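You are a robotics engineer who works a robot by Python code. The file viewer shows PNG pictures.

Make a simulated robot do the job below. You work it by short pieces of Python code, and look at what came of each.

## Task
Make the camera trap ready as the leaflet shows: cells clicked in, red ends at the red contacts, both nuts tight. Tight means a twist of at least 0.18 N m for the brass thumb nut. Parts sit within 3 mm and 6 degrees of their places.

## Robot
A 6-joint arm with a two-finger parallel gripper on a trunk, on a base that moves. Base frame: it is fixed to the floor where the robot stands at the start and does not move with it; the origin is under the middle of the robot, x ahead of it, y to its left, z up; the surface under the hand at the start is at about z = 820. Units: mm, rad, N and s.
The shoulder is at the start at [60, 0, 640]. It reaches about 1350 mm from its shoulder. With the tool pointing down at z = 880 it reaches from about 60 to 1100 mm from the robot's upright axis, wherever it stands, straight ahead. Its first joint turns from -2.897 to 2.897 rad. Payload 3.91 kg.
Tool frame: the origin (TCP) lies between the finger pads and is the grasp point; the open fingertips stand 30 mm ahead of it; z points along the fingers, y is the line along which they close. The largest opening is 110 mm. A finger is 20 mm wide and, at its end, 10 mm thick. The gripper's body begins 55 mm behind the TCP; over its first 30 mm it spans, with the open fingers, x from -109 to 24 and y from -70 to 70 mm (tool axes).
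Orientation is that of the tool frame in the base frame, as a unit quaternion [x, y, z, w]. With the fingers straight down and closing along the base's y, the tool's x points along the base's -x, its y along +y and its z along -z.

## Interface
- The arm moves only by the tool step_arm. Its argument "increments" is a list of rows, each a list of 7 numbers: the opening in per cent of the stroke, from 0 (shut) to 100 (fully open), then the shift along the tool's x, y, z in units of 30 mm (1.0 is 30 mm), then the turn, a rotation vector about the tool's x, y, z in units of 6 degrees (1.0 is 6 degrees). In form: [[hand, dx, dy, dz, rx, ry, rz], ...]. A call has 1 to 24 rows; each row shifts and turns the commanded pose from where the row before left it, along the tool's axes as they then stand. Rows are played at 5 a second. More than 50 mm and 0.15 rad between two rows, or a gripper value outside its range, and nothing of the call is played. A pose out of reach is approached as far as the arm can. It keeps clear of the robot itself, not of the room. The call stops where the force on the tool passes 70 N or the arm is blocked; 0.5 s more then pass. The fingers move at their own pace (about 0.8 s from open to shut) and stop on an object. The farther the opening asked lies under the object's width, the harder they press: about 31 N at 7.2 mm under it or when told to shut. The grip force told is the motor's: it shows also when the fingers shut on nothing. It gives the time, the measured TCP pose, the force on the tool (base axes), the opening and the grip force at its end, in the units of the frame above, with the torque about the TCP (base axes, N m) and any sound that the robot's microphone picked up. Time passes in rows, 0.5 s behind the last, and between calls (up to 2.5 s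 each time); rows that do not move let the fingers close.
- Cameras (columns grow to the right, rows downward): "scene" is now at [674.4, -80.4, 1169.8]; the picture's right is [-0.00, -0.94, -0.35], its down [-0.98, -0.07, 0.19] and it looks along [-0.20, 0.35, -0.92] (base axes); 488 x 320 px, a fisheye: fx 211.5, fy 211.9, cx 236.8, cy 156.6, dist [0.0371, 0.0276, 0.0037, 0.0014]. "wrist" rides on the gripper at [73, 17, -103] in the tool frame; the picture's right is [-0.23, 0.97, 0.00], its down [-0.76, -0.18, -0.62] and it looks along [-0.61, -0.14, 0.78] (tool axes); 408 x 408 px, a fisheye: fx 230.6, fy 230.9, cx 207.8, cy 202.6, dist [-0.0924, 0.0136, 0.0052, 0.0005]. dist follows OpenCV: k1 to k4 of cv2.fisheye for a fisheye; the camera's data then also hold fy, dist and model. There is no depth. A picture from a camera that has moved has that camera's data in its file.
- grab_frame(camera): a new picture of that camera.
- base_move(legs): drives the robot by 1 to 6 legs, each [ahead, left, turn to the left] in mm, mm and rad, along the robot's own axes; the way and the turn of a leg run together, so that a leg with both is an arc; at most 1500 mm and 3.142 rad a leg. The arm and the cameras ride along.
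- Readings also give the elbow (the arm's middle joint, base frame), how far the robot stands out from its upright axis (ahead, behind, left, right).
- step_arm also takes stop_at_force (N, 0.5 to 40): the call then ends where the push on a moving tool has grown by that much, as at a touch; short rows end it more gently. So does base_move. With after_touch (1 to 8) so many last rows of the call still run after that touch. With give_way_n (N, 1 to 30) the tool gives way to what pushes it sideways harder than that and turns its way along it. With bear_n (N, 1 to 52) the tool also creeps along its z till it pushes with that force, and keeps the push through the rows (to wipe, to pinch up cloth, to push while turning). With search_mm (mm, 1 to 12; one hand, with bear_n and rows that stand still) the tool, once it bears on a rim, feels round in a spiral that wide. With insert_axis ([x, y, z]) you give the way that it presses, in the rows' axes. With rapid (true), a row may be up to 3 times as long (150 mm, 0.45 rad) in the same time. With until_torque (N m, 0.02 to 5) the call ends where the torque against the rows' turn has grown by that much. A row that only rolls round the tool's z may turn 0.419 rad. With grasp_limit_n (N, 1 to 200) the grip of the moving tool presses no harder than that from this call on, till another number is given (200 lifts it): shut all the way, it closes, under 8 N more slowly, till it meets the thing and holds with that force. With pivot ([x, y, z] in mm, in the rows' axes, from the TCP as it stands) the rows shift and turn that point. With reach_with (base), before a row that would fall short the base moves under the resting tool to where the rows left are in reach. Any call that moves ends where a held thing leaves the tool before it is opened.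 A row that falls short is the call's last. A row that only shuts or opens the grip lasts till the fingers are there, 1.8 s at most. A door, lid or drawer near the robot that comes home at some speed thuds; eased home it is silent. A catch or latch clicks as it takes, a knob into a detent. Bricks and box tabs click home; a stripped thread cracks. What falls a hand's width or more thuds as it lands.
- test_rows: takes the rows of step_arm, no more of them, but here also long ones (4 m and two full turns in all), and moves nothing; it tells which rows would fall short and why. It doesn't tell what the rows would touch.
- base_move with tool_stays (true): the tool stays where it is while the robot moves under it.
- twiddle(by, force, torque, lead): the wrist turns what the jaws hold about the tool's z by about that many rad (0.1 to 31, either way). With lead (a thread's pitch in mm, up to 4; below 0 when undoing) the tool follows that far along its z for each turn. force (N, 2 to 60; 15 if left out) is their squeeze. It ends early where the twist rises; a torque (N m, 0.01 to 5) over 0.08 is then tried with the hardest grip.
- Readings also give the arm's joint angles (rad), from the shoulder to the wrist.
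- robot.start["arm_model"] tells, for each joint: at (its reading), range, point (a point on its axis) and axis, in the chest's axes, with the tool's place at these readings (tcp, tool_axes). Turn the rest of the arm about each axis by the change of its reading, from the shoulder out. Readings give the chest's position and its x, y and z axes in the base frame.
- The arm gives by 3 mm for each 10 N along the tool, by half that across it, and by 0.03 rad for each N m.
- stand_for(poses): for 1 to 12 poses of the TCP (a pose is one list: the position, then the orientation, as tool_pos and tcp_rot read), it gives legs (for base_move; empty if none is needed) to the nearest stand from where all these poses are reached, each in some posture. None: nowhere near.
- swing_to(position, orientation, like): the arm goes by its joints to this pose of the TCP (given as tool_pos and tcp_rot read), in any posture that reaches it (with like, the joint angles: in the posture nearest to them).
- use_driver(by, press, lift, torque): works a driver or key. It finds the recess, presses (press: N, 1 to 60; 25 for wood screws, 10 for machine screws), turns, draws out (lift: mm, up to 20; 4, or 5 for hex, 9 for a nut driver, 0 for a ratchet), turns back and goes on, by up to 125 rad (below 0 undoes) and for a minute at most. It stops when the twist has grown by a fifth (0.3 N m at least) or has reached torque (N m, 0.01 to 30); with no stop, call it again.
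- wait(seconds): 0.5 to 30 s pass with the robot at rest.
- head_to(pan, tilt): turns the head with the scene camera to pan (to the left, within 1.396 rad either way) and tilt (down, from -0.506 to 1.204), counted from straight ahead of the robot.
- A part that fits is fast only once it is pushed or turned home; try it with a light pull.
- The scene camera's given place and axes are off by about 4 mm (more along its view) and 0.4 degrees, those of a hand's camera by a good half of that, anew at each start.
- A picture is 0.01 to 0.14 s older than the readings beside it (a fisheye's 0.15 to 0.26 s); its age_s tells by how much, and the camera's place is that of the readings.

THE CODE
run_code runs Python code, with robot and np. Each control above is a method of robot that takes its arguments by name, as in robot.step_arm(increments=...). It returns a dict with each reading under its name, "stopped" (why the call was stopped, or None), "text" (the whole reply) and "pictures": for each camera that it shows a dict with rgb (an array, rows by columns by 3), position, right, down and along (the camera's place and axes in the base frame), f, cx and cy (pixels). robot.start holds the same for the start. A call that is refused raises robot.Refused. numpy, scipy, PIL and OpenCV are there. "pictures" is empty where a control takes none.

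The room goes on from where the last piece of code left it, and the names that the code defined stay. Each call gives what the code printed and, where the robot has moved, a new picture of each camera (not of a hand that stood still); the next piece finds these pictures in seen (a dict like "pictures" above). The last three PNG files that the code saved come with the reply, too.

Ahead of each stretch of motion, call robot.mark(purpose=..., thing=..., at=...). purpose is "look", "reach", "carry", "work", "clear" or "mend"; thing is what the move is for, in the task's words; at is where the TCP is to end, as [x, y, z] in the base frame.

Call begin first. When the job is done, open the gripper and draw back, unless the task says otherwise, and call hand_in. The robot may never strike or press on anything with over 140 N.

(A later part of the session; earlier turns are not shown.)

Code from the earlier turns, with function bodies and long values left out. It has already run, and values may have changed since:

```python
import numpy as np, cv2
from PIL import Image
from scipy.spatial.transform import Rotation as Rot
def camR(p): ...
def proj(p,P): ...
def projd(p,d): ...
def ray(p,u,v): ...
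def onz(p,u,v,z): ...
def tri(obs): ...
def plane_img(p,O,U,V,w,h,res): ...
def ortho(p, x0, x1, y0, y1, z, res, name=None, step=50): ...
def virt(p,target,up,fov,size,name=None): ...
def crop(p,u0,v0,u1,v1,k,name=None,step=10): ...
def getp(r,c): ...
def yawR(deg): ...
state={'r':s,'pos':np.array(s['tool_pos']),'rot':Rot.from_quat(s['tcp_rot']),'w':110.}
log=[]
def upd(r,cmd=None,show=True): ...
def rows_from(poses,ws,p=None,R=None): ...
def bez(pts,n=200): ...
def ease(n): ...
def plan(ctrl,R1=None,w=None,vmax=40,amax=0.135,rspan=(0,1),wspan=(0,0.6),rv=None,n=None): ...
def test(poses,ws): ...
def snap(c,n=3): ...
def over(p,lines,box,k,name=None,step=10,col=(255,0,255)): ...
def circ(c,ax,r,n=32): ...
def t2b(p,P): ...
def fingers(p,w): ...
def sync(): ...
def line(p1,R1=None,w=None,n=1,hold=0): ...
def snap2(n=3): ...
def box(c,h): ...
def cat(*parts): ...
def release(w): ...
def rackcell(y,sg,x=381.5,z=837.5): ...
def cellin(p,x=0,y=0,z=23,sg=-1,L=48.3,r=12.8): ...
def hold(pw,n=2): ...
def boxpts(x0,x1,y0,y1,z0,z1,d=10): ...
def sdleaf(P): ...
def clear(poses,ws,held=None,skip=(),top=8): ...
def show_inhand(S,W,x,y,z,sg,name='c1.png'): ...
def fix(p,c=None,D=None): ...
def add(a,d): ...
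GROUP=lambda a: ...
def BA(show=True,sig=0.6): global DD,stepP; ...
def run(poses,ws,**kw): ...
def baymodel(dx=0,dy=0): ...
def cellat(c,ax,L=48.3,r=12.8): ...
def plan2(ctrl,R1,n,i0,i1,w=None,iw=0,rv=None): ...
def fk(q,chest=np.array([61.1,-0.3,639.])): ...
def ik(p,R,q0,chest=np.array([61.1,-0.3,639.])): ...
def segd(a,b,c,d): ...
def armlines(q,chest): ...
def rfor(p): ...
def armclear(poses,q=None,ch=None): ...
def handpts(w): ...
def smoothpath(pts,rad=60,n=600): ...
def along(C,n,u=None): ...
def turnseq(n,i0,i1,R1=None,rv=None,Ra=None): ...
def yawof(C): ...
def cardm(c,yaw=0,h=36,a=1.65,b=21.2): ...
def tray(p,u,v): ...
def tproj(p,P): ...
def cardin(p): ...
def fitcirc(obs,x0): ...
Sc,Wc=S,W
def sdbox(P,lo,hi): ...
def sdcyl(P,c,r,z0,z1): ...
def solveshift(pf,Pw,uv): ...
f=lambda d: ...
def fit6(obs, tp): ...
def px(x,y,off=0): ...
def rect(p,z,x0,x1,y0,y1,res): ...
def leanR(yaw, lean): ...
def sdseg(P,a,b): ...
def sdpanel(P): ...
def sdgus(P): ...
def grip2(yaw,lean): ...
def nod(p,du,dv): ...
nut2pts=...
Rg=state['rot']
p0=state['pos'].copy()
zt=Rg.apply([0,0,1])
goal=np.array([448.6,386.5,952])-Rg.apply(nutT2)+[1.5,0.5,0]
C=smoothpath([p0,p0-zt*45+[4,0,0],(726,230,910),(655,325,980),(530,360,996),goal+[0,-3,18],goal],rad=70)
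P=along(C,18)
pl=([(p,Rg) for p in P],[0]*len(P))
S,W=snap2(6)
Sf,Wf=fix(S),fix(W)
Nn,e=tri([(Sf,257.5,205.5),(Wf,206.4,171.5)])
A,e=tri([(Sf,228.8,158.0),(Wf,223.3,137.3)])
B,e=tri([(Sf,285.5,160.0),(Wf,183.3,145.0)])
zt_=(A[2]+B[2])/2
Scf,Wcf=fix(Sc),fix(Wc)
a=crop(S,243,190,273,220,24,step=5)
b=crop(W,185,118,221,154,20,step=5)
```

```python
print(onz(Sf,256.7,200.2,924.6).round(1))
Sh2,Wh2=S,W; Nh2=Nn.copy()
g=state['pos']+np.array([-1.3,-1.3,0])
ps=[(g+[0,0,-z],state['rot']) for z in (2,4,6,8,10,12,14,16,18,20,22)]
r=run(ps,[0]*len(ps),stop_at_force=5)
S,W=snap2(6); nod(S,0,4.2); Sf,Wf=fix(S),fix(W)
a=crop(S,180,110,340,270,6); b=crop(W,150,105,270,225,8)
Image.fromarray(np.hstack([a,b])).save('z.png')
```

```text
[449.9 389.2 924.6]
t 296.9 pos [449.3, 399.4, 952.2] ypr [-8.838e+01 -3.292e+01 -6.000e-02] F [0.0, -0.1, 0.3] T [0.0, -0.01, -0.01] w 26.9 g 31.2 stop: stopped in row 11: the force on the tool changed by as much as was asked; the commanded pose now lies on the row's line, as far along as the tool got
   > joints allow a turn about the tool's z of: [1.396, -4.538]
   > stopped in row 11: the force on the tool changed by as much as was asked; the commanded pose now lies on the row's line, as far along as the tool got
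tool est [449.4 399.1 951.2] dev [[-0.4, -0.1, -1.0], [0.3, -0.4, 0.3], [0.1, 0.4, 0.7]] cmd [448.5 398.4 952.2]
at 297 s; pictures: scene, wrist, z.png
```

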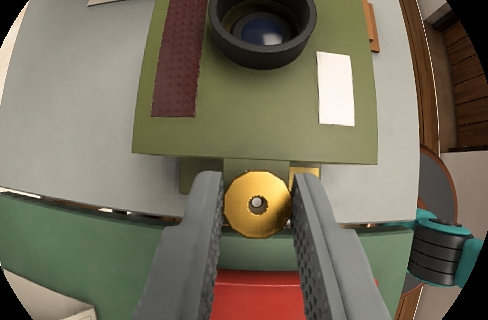

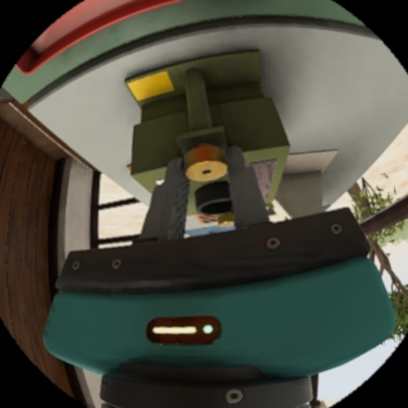

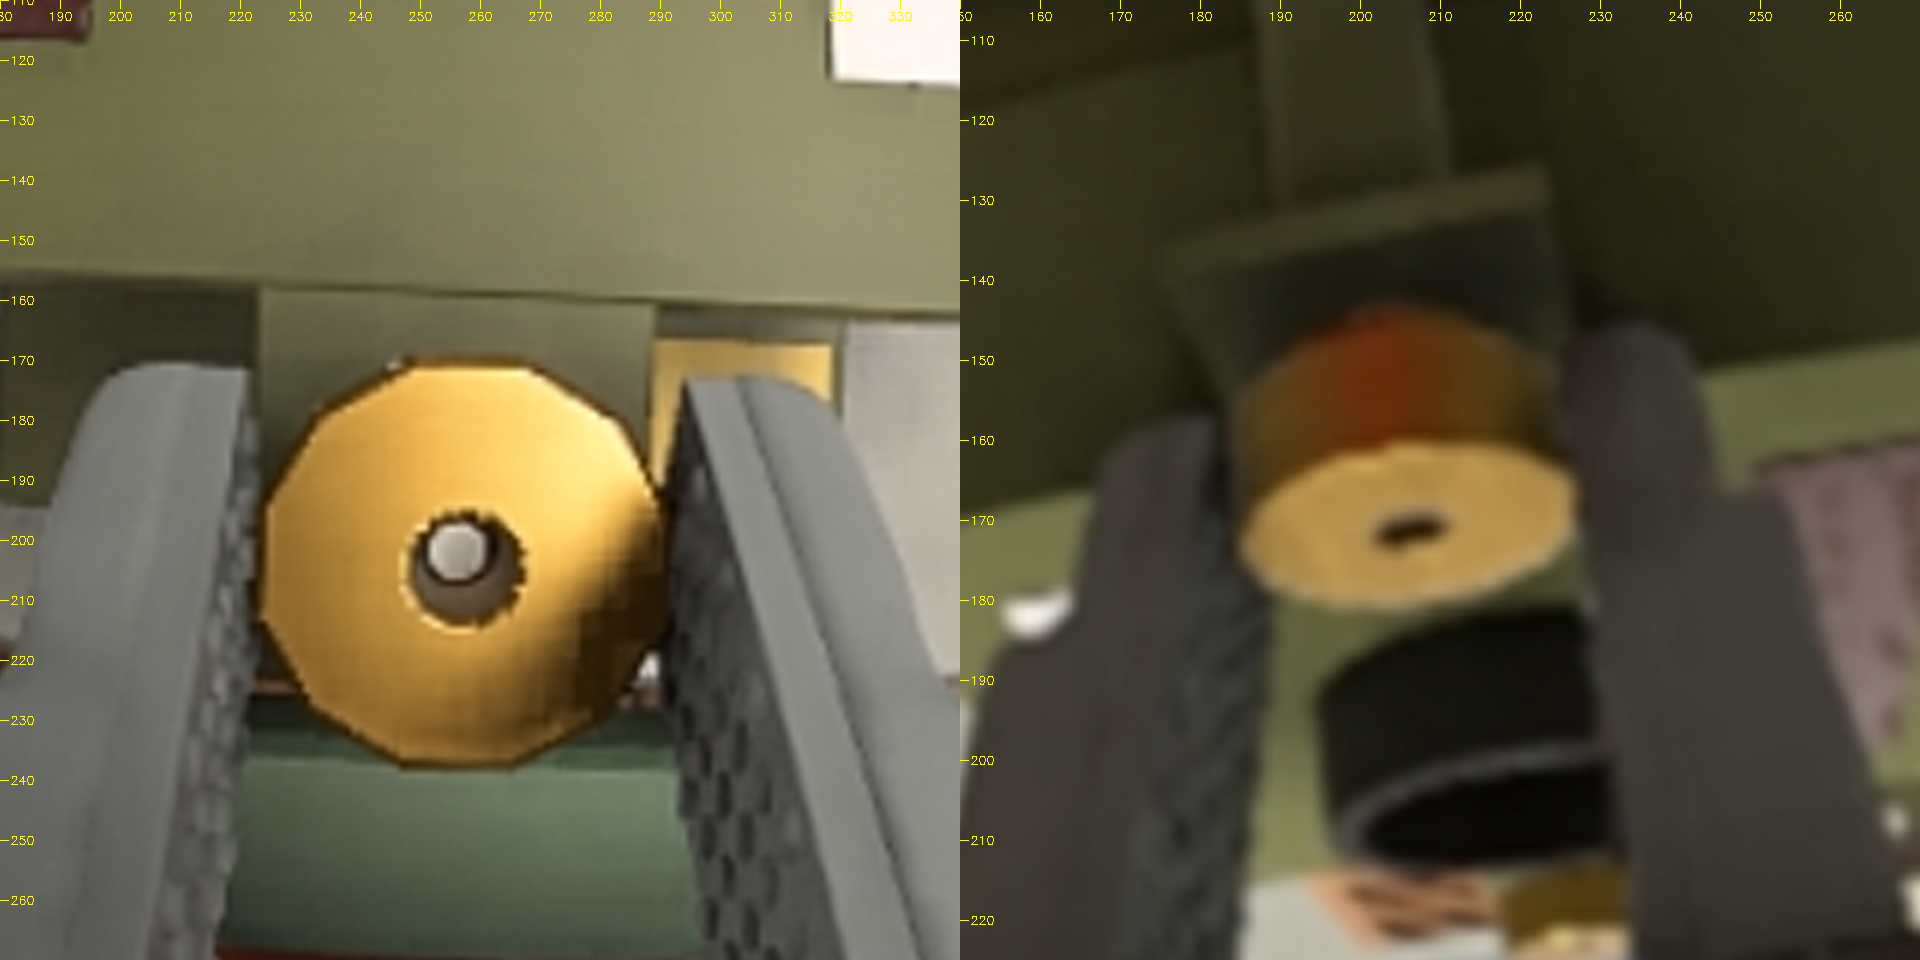

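```python
Nn,e=tri([(Sf,257.3,204.9),(Wf,206.4,171.5)]); print('nut top',Nn.round(1),e)
robot.mark(purpose="work",thing="brass thumb nut (second)",at=[449.5,386.3,947])
sync(); off=np.array(state['r']['tool_pos'])-S['tp']
release(42)
Ra=state['rot']; Ru=yawR(-88.5); rv=(Ru*Ra.inv()).as_rotvec()
c0=Nn+off+[0,0,-5]; l0=Ra.inv().apply(c0-state['pos']); l1=np.array([0,0,20.6+5])
ps=[]
for t in ease(6):
    R=Rot.from_rotvec(rv*t)*Ra; ps.append((c0-R.apply(l0+(l1-l0)*t),R))
print(np.array([p for p,R in ps]).round(1))
r=run(*hold((ps,[42]*len(ps)),2))
S,W=snap2(6); nod(S,0,4.2); Sf,Wf=fix(S),fix(W)
a=crop(S,180,130,340,250,6); b=crop(W,150,120,270,210,8)
Image.fromarray(np.hstack([a,b])).save('z.png')
```

```text
nut top [449.7 386.1 932.3] [array([-0.2, -0. ]), array([-0.1,  0. ])]
t 297.5 pos [448.8, 400.8, 951.0] ypr [-88.42 -32.95  -0.22] F [0.0, 1.4, 0.2] T [0.0, 0.01, 0.02] w 41.8 g 0.0 stop: None
   > mean force: [-0.27, 0.01, -0.04]
   > joints allow a turn about the tool's z of: [1.396, -4.538]
[[449.3 398.2 952.6]
 [449.4 395.6 953.4]
 [449.5 392.9 953.9]
 [449.5 390.1 954.1]
 [449.6 387.5 954.1]
 [449.6 386.4 954. ]]
t 299.3 pos [448.3, 385.6, 954.6] ypr [-88.54  -0.16   0.16] F [-0.2, 0.0, 0.2] T [-0.05, 0.02, 0.0] w 41.8 g 0.1 stop: None
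   > mean force: [0.01, 0.67, -0.07]
   > joints allow a turn about the tool's z of: [1.745, -4.189]
tool est [449.8 386.6 953.9] dev [[-1.0, -1.5, -0.7], [0.3, 0.3, 0.6], [0.7, 1.2, 0.1]] cmd [449.6 386.4 954. ]
at 299 s; pictures: scene, wrist, z.png
```

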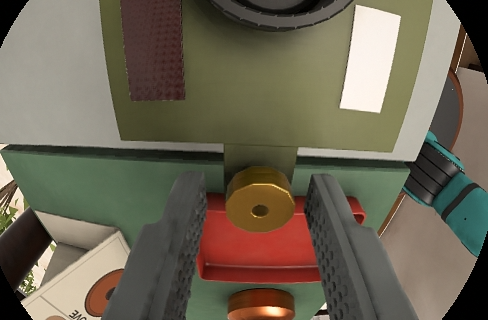

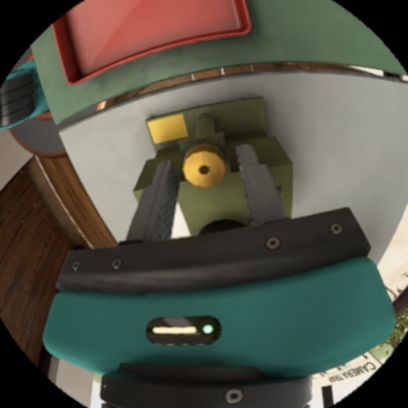

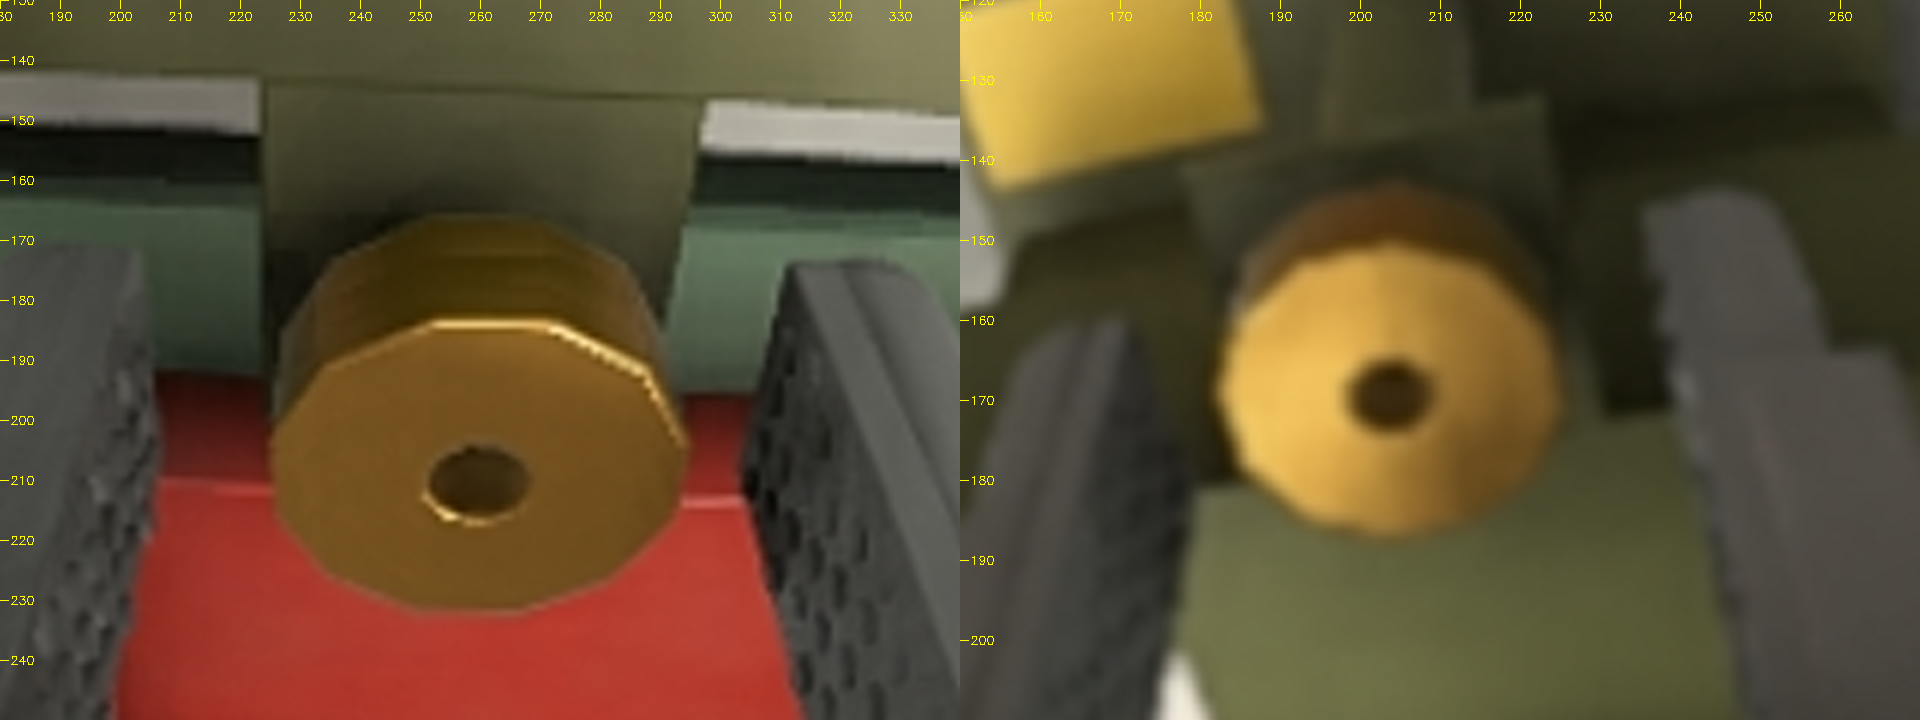

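```python
Nn,e=tri([(Sf,259.7,210.3),(Wf,203.8,169.4)]); lt=Rot.from_quat(S['tq']).inv().apply(Nn-S['tp']); print('nut top',Nn.round(1),e,lt.round(2))
```

```text
nut top [448.5 387.3 930.6] [array([ 0.1, -0. ]), array([ 0.1, -0. ])] [ 0.84 -1.3  23.24]
at 299 s; pictures: none, as the robot has not moved
```

```python
g=state['pos']+state['rot'].apply([0.8,-1.2,2.3])
r=run([(g,state['rot'])]*3,[36,0,0])
rows=[[0,0,0,0,0,0,0]]+[[0,0,0,0,0,0,3.0]]*5+[[0,0,0,0,0,0,0]]
r=robot.step_arm(increments=rows,bear_n=5); upd(r)
if not r['stopped'] and np.hypot(*r['wrist_force'][:2])<12:
    r=robot.twiddle(by=31,force=15,torque=0.27,lead=1.0)
    upd(r); state['w']=r['gripper_width']
S,W=snap2(6); nod(S,0,4.2); Sf,Wf=fix(S),fix(W)
a=crop(S,180,130,340,250,6); b=crop(W,150,120,270,210,8)
Image.fromarray(np.hstack([a,b])).save('z.png')
```

```text
t 300.1 pos [448.9, 387.1, 954.3] ypr [-88.54  -0.16   0.16] F [4.1, -1.0, 5.2] T [-0.01, 0.01, 0.0] w 26.8 g 30.8 stop: None
   > mean force: [4.42, -1.33, 5.18]
   > joints allow a turn about the tool's z of: [1.745, -4.189]
t 302.2 pos [447.7, 388.4, 952.8] ypr [-1.784e+02  1.100e-01  1.200e-01] F [-0.4, 2.2, 2.8] T [-0.01, 0.01, 0.04] w 26.8 g 31.0 stop: None
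   > joints allow a turn about the tool's z of: [0.175, -5.76]
t 368.6 pos [448.1, 388.7, 949.8] ypr [-1.6807e+02 -1.4000e-01  2.2000e-01] F [-0.7, -0.6, 0.3] T [-0.02, -0.01, 0.0] w 42.1 g 0.1 stop: None
   > mean force: [-0.55, -0.03, -0.06]
   > fingers rolled: 18.675
   > strokes: 7
tool est [448.8 388.3 949. ] dev [[-0.6, -0.5, -0.8], [-0.2, -0.2, 0.3], [0.8, 0.7, 0.5]] cmd [448.1 388.7 949.8]
at 369 s; pictures: scene, wrist, z.png
```

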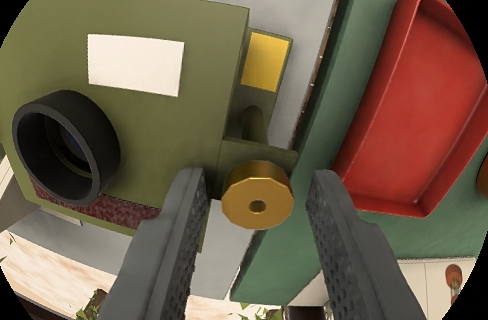

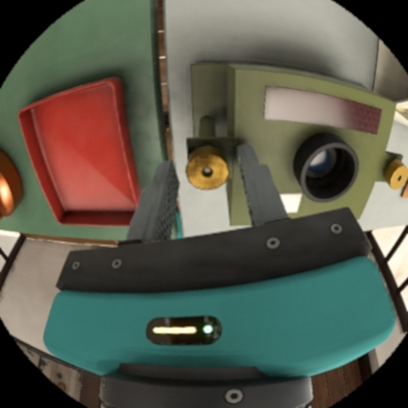

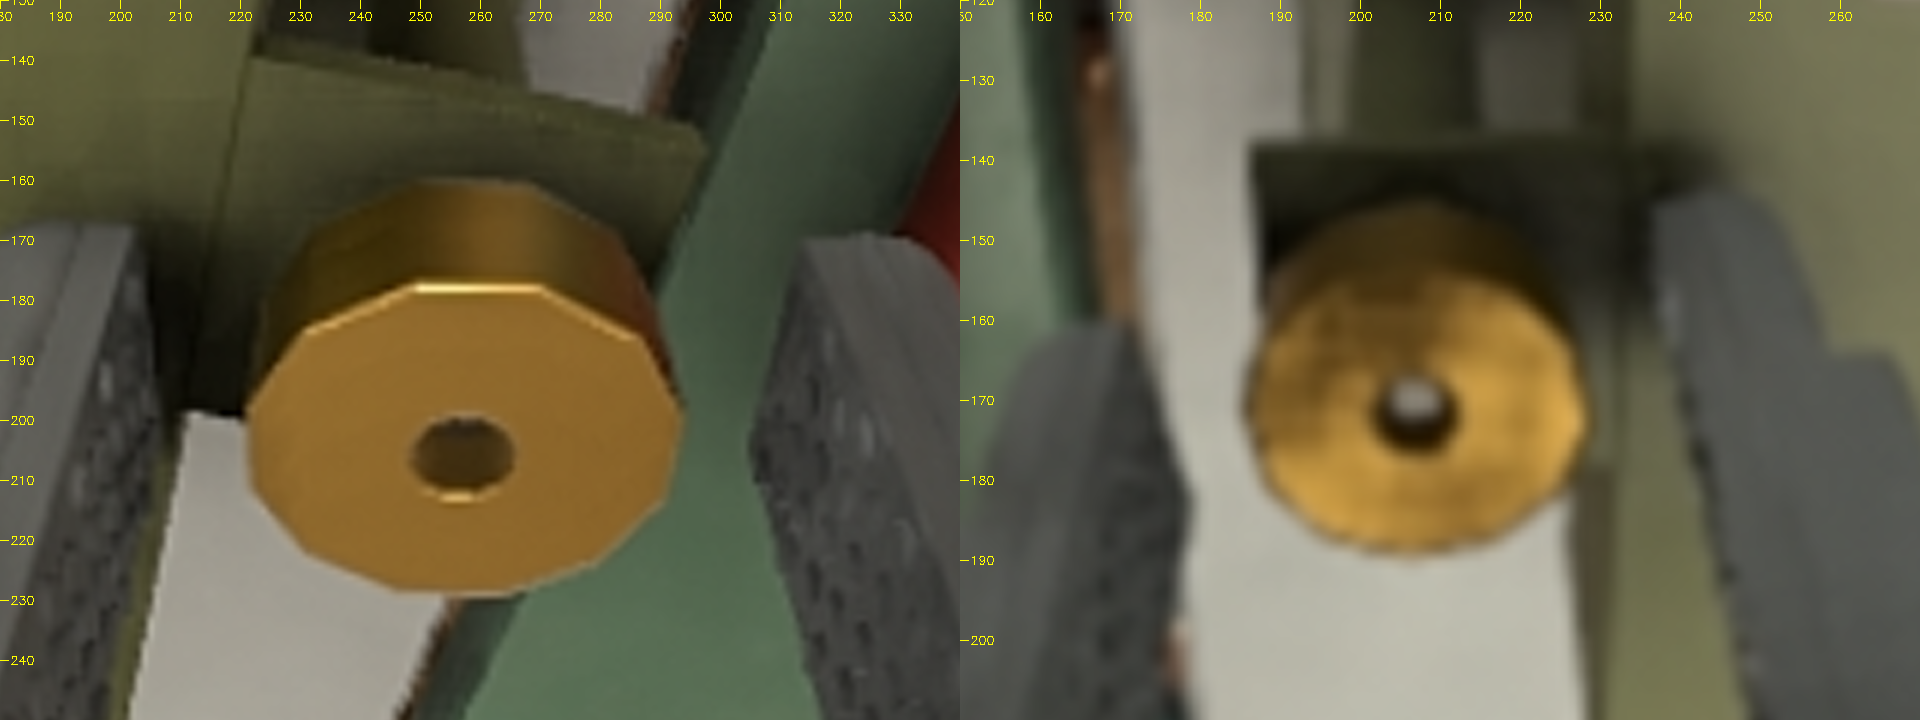

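```python
r=robot.twiddle(by=25,force=15,torque=0.27,lead=1.0)
upd(r); state['w']=r['gripper_width']
S,W=snap2(6)
a=crop(S,180,130,340,250,6); b=crop(W,150,120,270,210,8)
Image.fromarray(np.hstack([a,b])).save('z.png')
```

```text
t 414.2 pos [447.7, 389.6, 946.9] ypr [-93.08   0.16  -0.17] F [-1.1, 0.2, -0.4] T [-0.02, -0.02, 0.0] w 42.5 g 0.0 stop: the twist at the wrist rose to the torque asked for
   > mean force: [0.39, 0.2, 0.11]
   > fingers rolled: 8.098
   > strokes: 5
   > stopped: the twist at the wrist rose to the torque asked for
tool est [449.6 388.9 947. ] dev [[0.6, -1.9, 0.1], [0.2, -0.5, 0.5], [-0.8, 2.4, -0.6]] cmd [447.7 389.6 946.9]
at 414 s; pictures: scene, wrist, z.png
```

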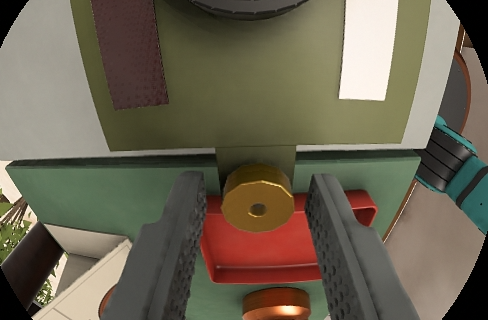

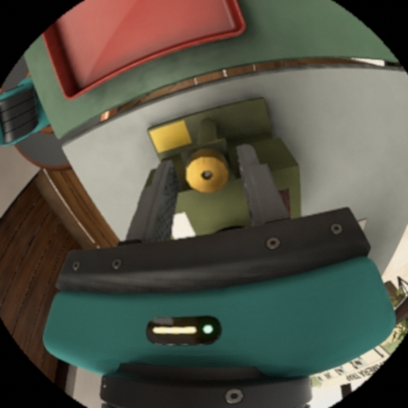

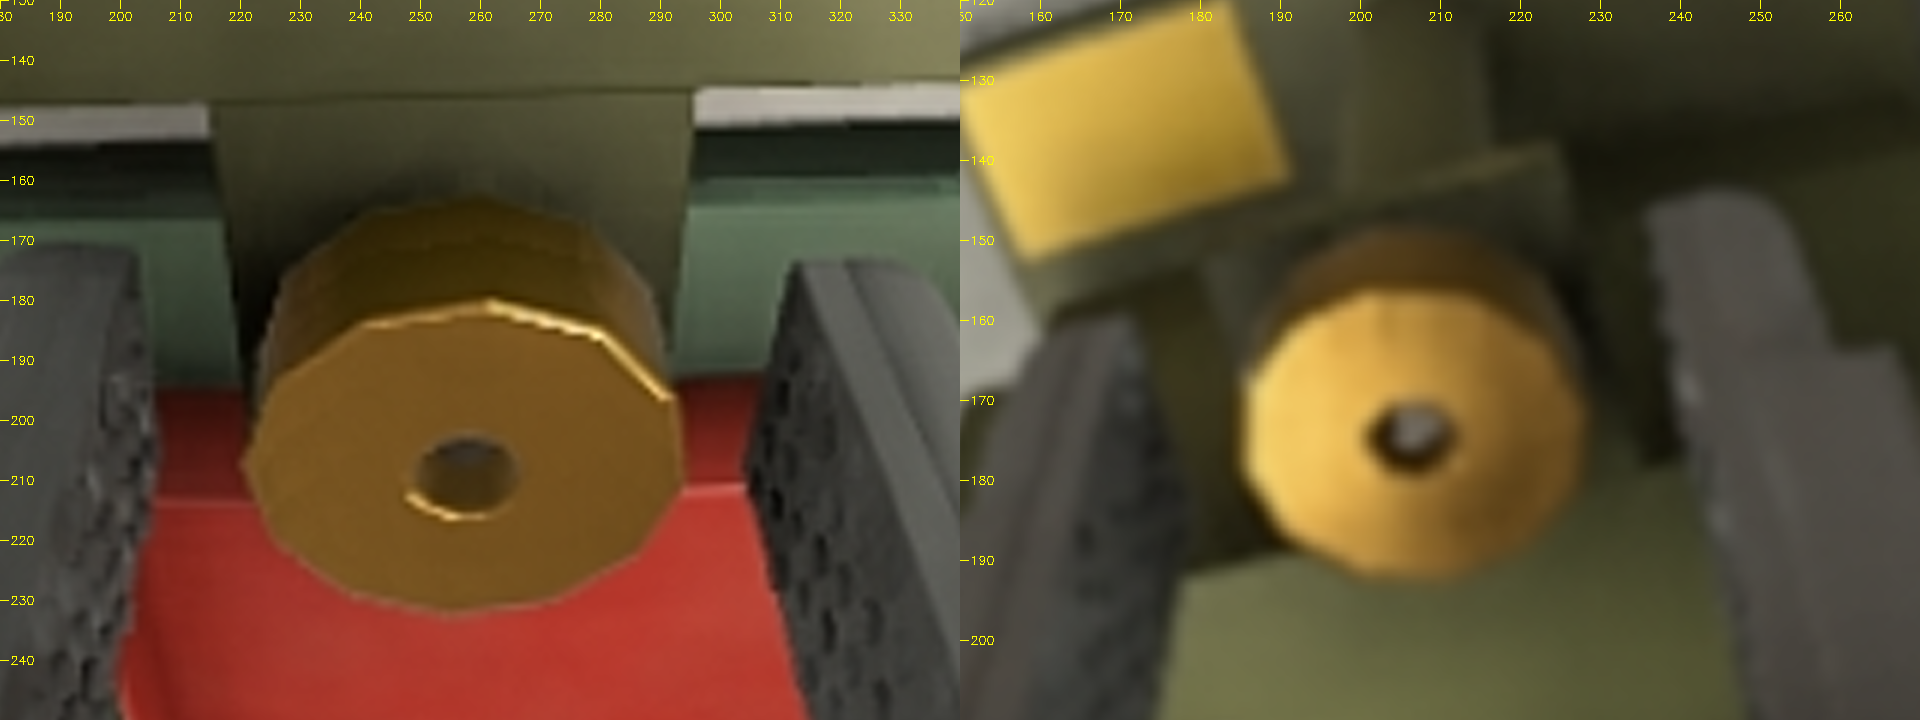

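```python
nod(S,0,4.2); Sf,Wf=fix(S),fix(W)
Nn,e=tri([(Sf,257.3,209.3),(Wf,206.5,174.4)]); print('nut top',Nn.round(1),e)
a,b=ray(Sf,214.8,147.0),ray(Sf,295.6,144.6); c=Sf['position']
for z in (910,911,912,913): print(z,np.linalg.norm(onz(Sf,214.8,147.0,z)-onz(Sf,295.6,144.6,z)).round(2))
robot.mark(purpose="clear",thing="brass thumb nut (second)",at=[420,390,1080])
p0=state['pos'].copy()
pl=plan([p0+[0,0,70],(420,390,1080)],w=60,vmax=35,wspan=(0.3,1))
clear(*pl,skip=('stud2',)); armclear(pl[0])
r=run(*hold(pl,2))
S,W=snap2(6)
Image.fromarray(cv2.resize(S['rgb'],None,fx=3,fy=3,interpolation=cv2.INTER_CUBIC)).save('s.png')
Image.fromarray(cv2.resize(W['rgb'],None,fx=3,fy=3,interpolation=cv2.INTER_CUBIC)).save('w.png')
```

```text
nut top [449.5 387.5 926. ] [array([0.2, 0. ]), array([ 0.1, -0. ])]
910 31.67
911 31.24
912 30.8
913 30.37
clearance: fing/tabs 10@0, fing/cover 14@0, head/hood 56@0, fing/hood 56@0, head/cover 75@0, head/tabs 75@0, body/hood 86@0, fing/tray 95@0
arm axis to leaflet [257, 269, 285, 303, 313] upper arm x max -34 joint margin 0.42 q [ 0.37 -0.2   0.    1.76  0.    1.59  1.25]
t 415.8 pos [420.2, 388.3, 1080.9] ypr [-93.08   0.16  -0.17] F [0.2, 0.0, -0.3] T [0.02, -0.04, 0.0] w 60.4 g 0.0 stop: None
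   > mean force: [0.06, -0.05, 0.04]
   > joints allow a turn about the tool's z of: [1.745, -4.189]
tool est [ 421.   387.6 1080.7] dev [[0.6, -0.8, -0.2], [-0.0, 0.0, 1.0], [-0.6, 0.8, -0.8]] cmd [ 420.  390. 1080.]
at 416 s; pictures: scene, wrist, s.png, w.png
```

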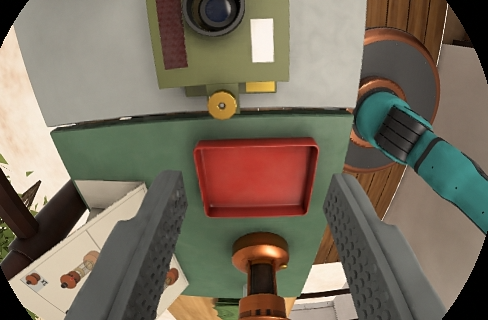

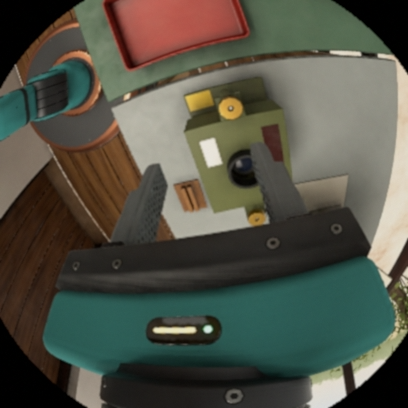

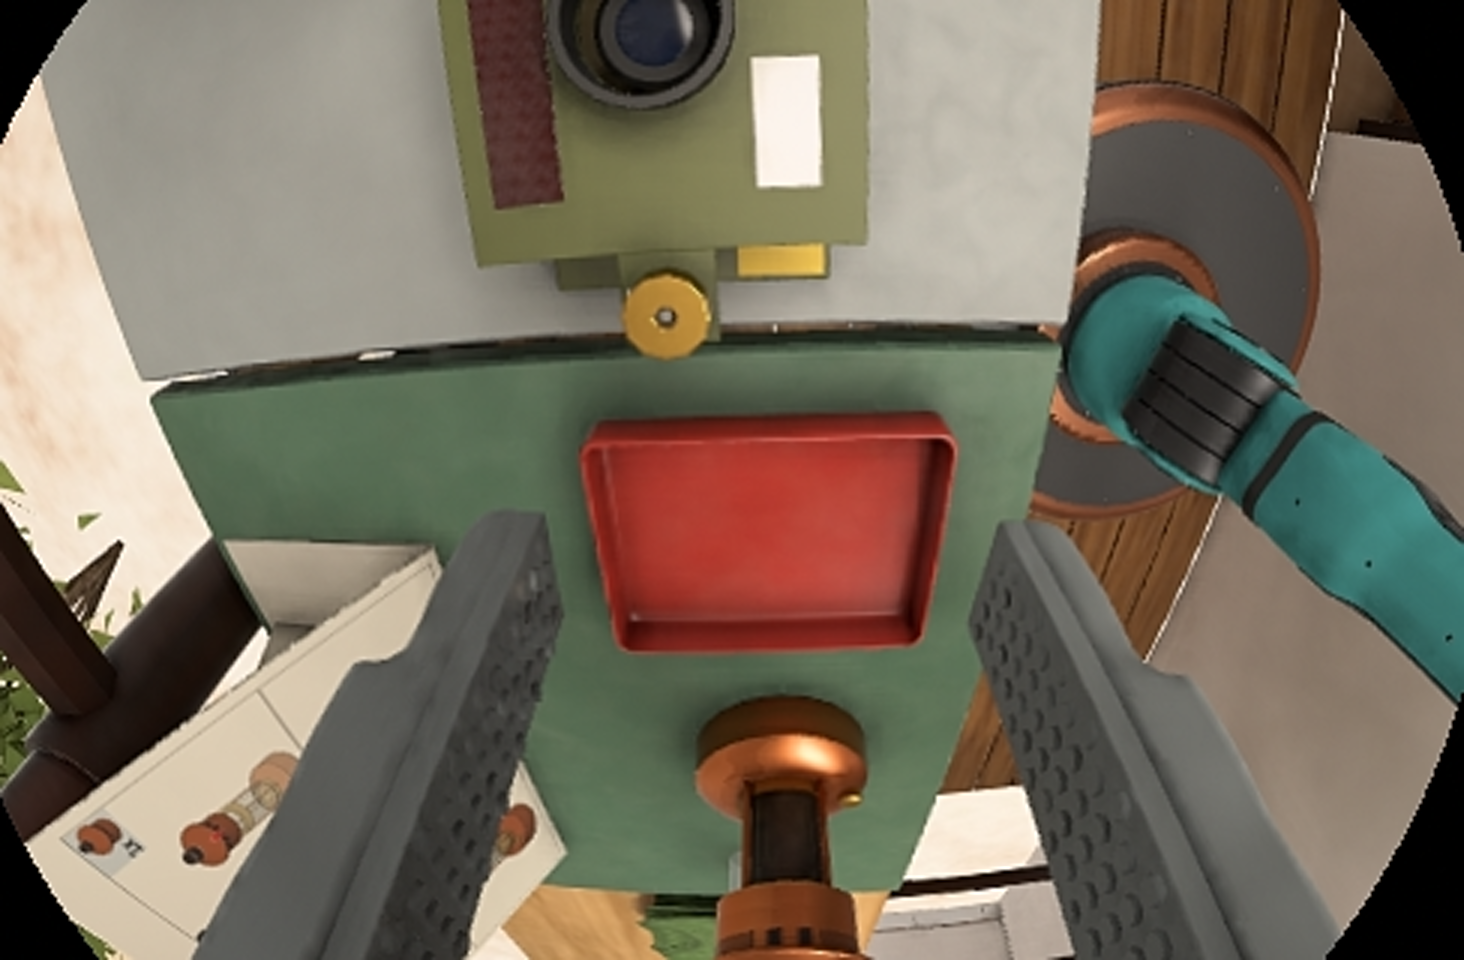

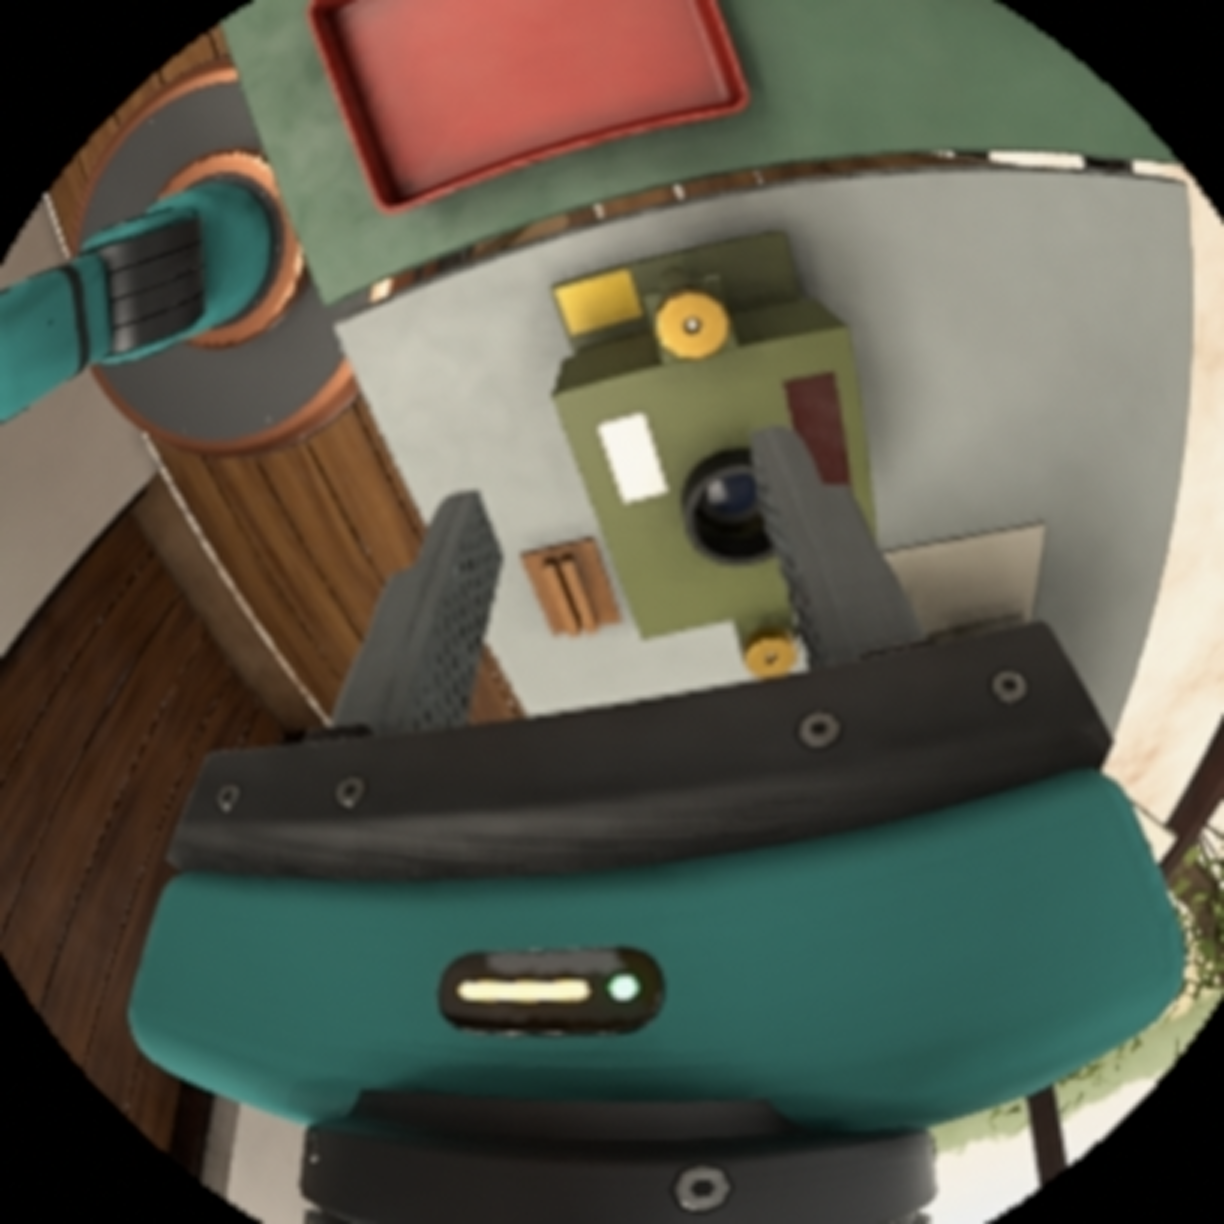

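```python
nod(S,0,4.2); Sf,Wf=fix(S),fix(W)
print('nut2',tri([(Sf,221.8,105.2),(Wf,230.5,108.0)])[0].round(1),'nut1',onz(Wf,256.5,219,927).round(1))
print('cover corners',tri([(Sf,159,89),(Wf,282.5,108)])[0].round(1),tri([(Sf,288.7,81),(Wf,184.5,131.3)])[0].round(1),onz(Wf,214.3,213,911.5).round(1))
print('foot corner',onz(Wf,348,174.7,821.5).round(1),'holder',onz(Wf,173.8,183.7,826).round(1),onz(Wf,198,179.3,826).round(1))
print([l for r_ in log[-25:] for l in r_['text'].split('\n') if any(k in l.lower() for k in ('sound','crack','thud','leant','bump'))])
```

```text
nut2 [449.1 386.4 921.2] nut1 [448.7 210.6 927. ]
cover corners [516.2 368.1 905.3] [383.7 367.5 906.2] [385.8 227.8 911.5]
foot corner [675.8 172.2 821.5] holder [313.4 247.1 826. ] [360.4 243.4 826. ]
[]
at 416 s; pictures: none, as the robot has not moved
```

Request:
hand_in()

```text
Handed in.
```

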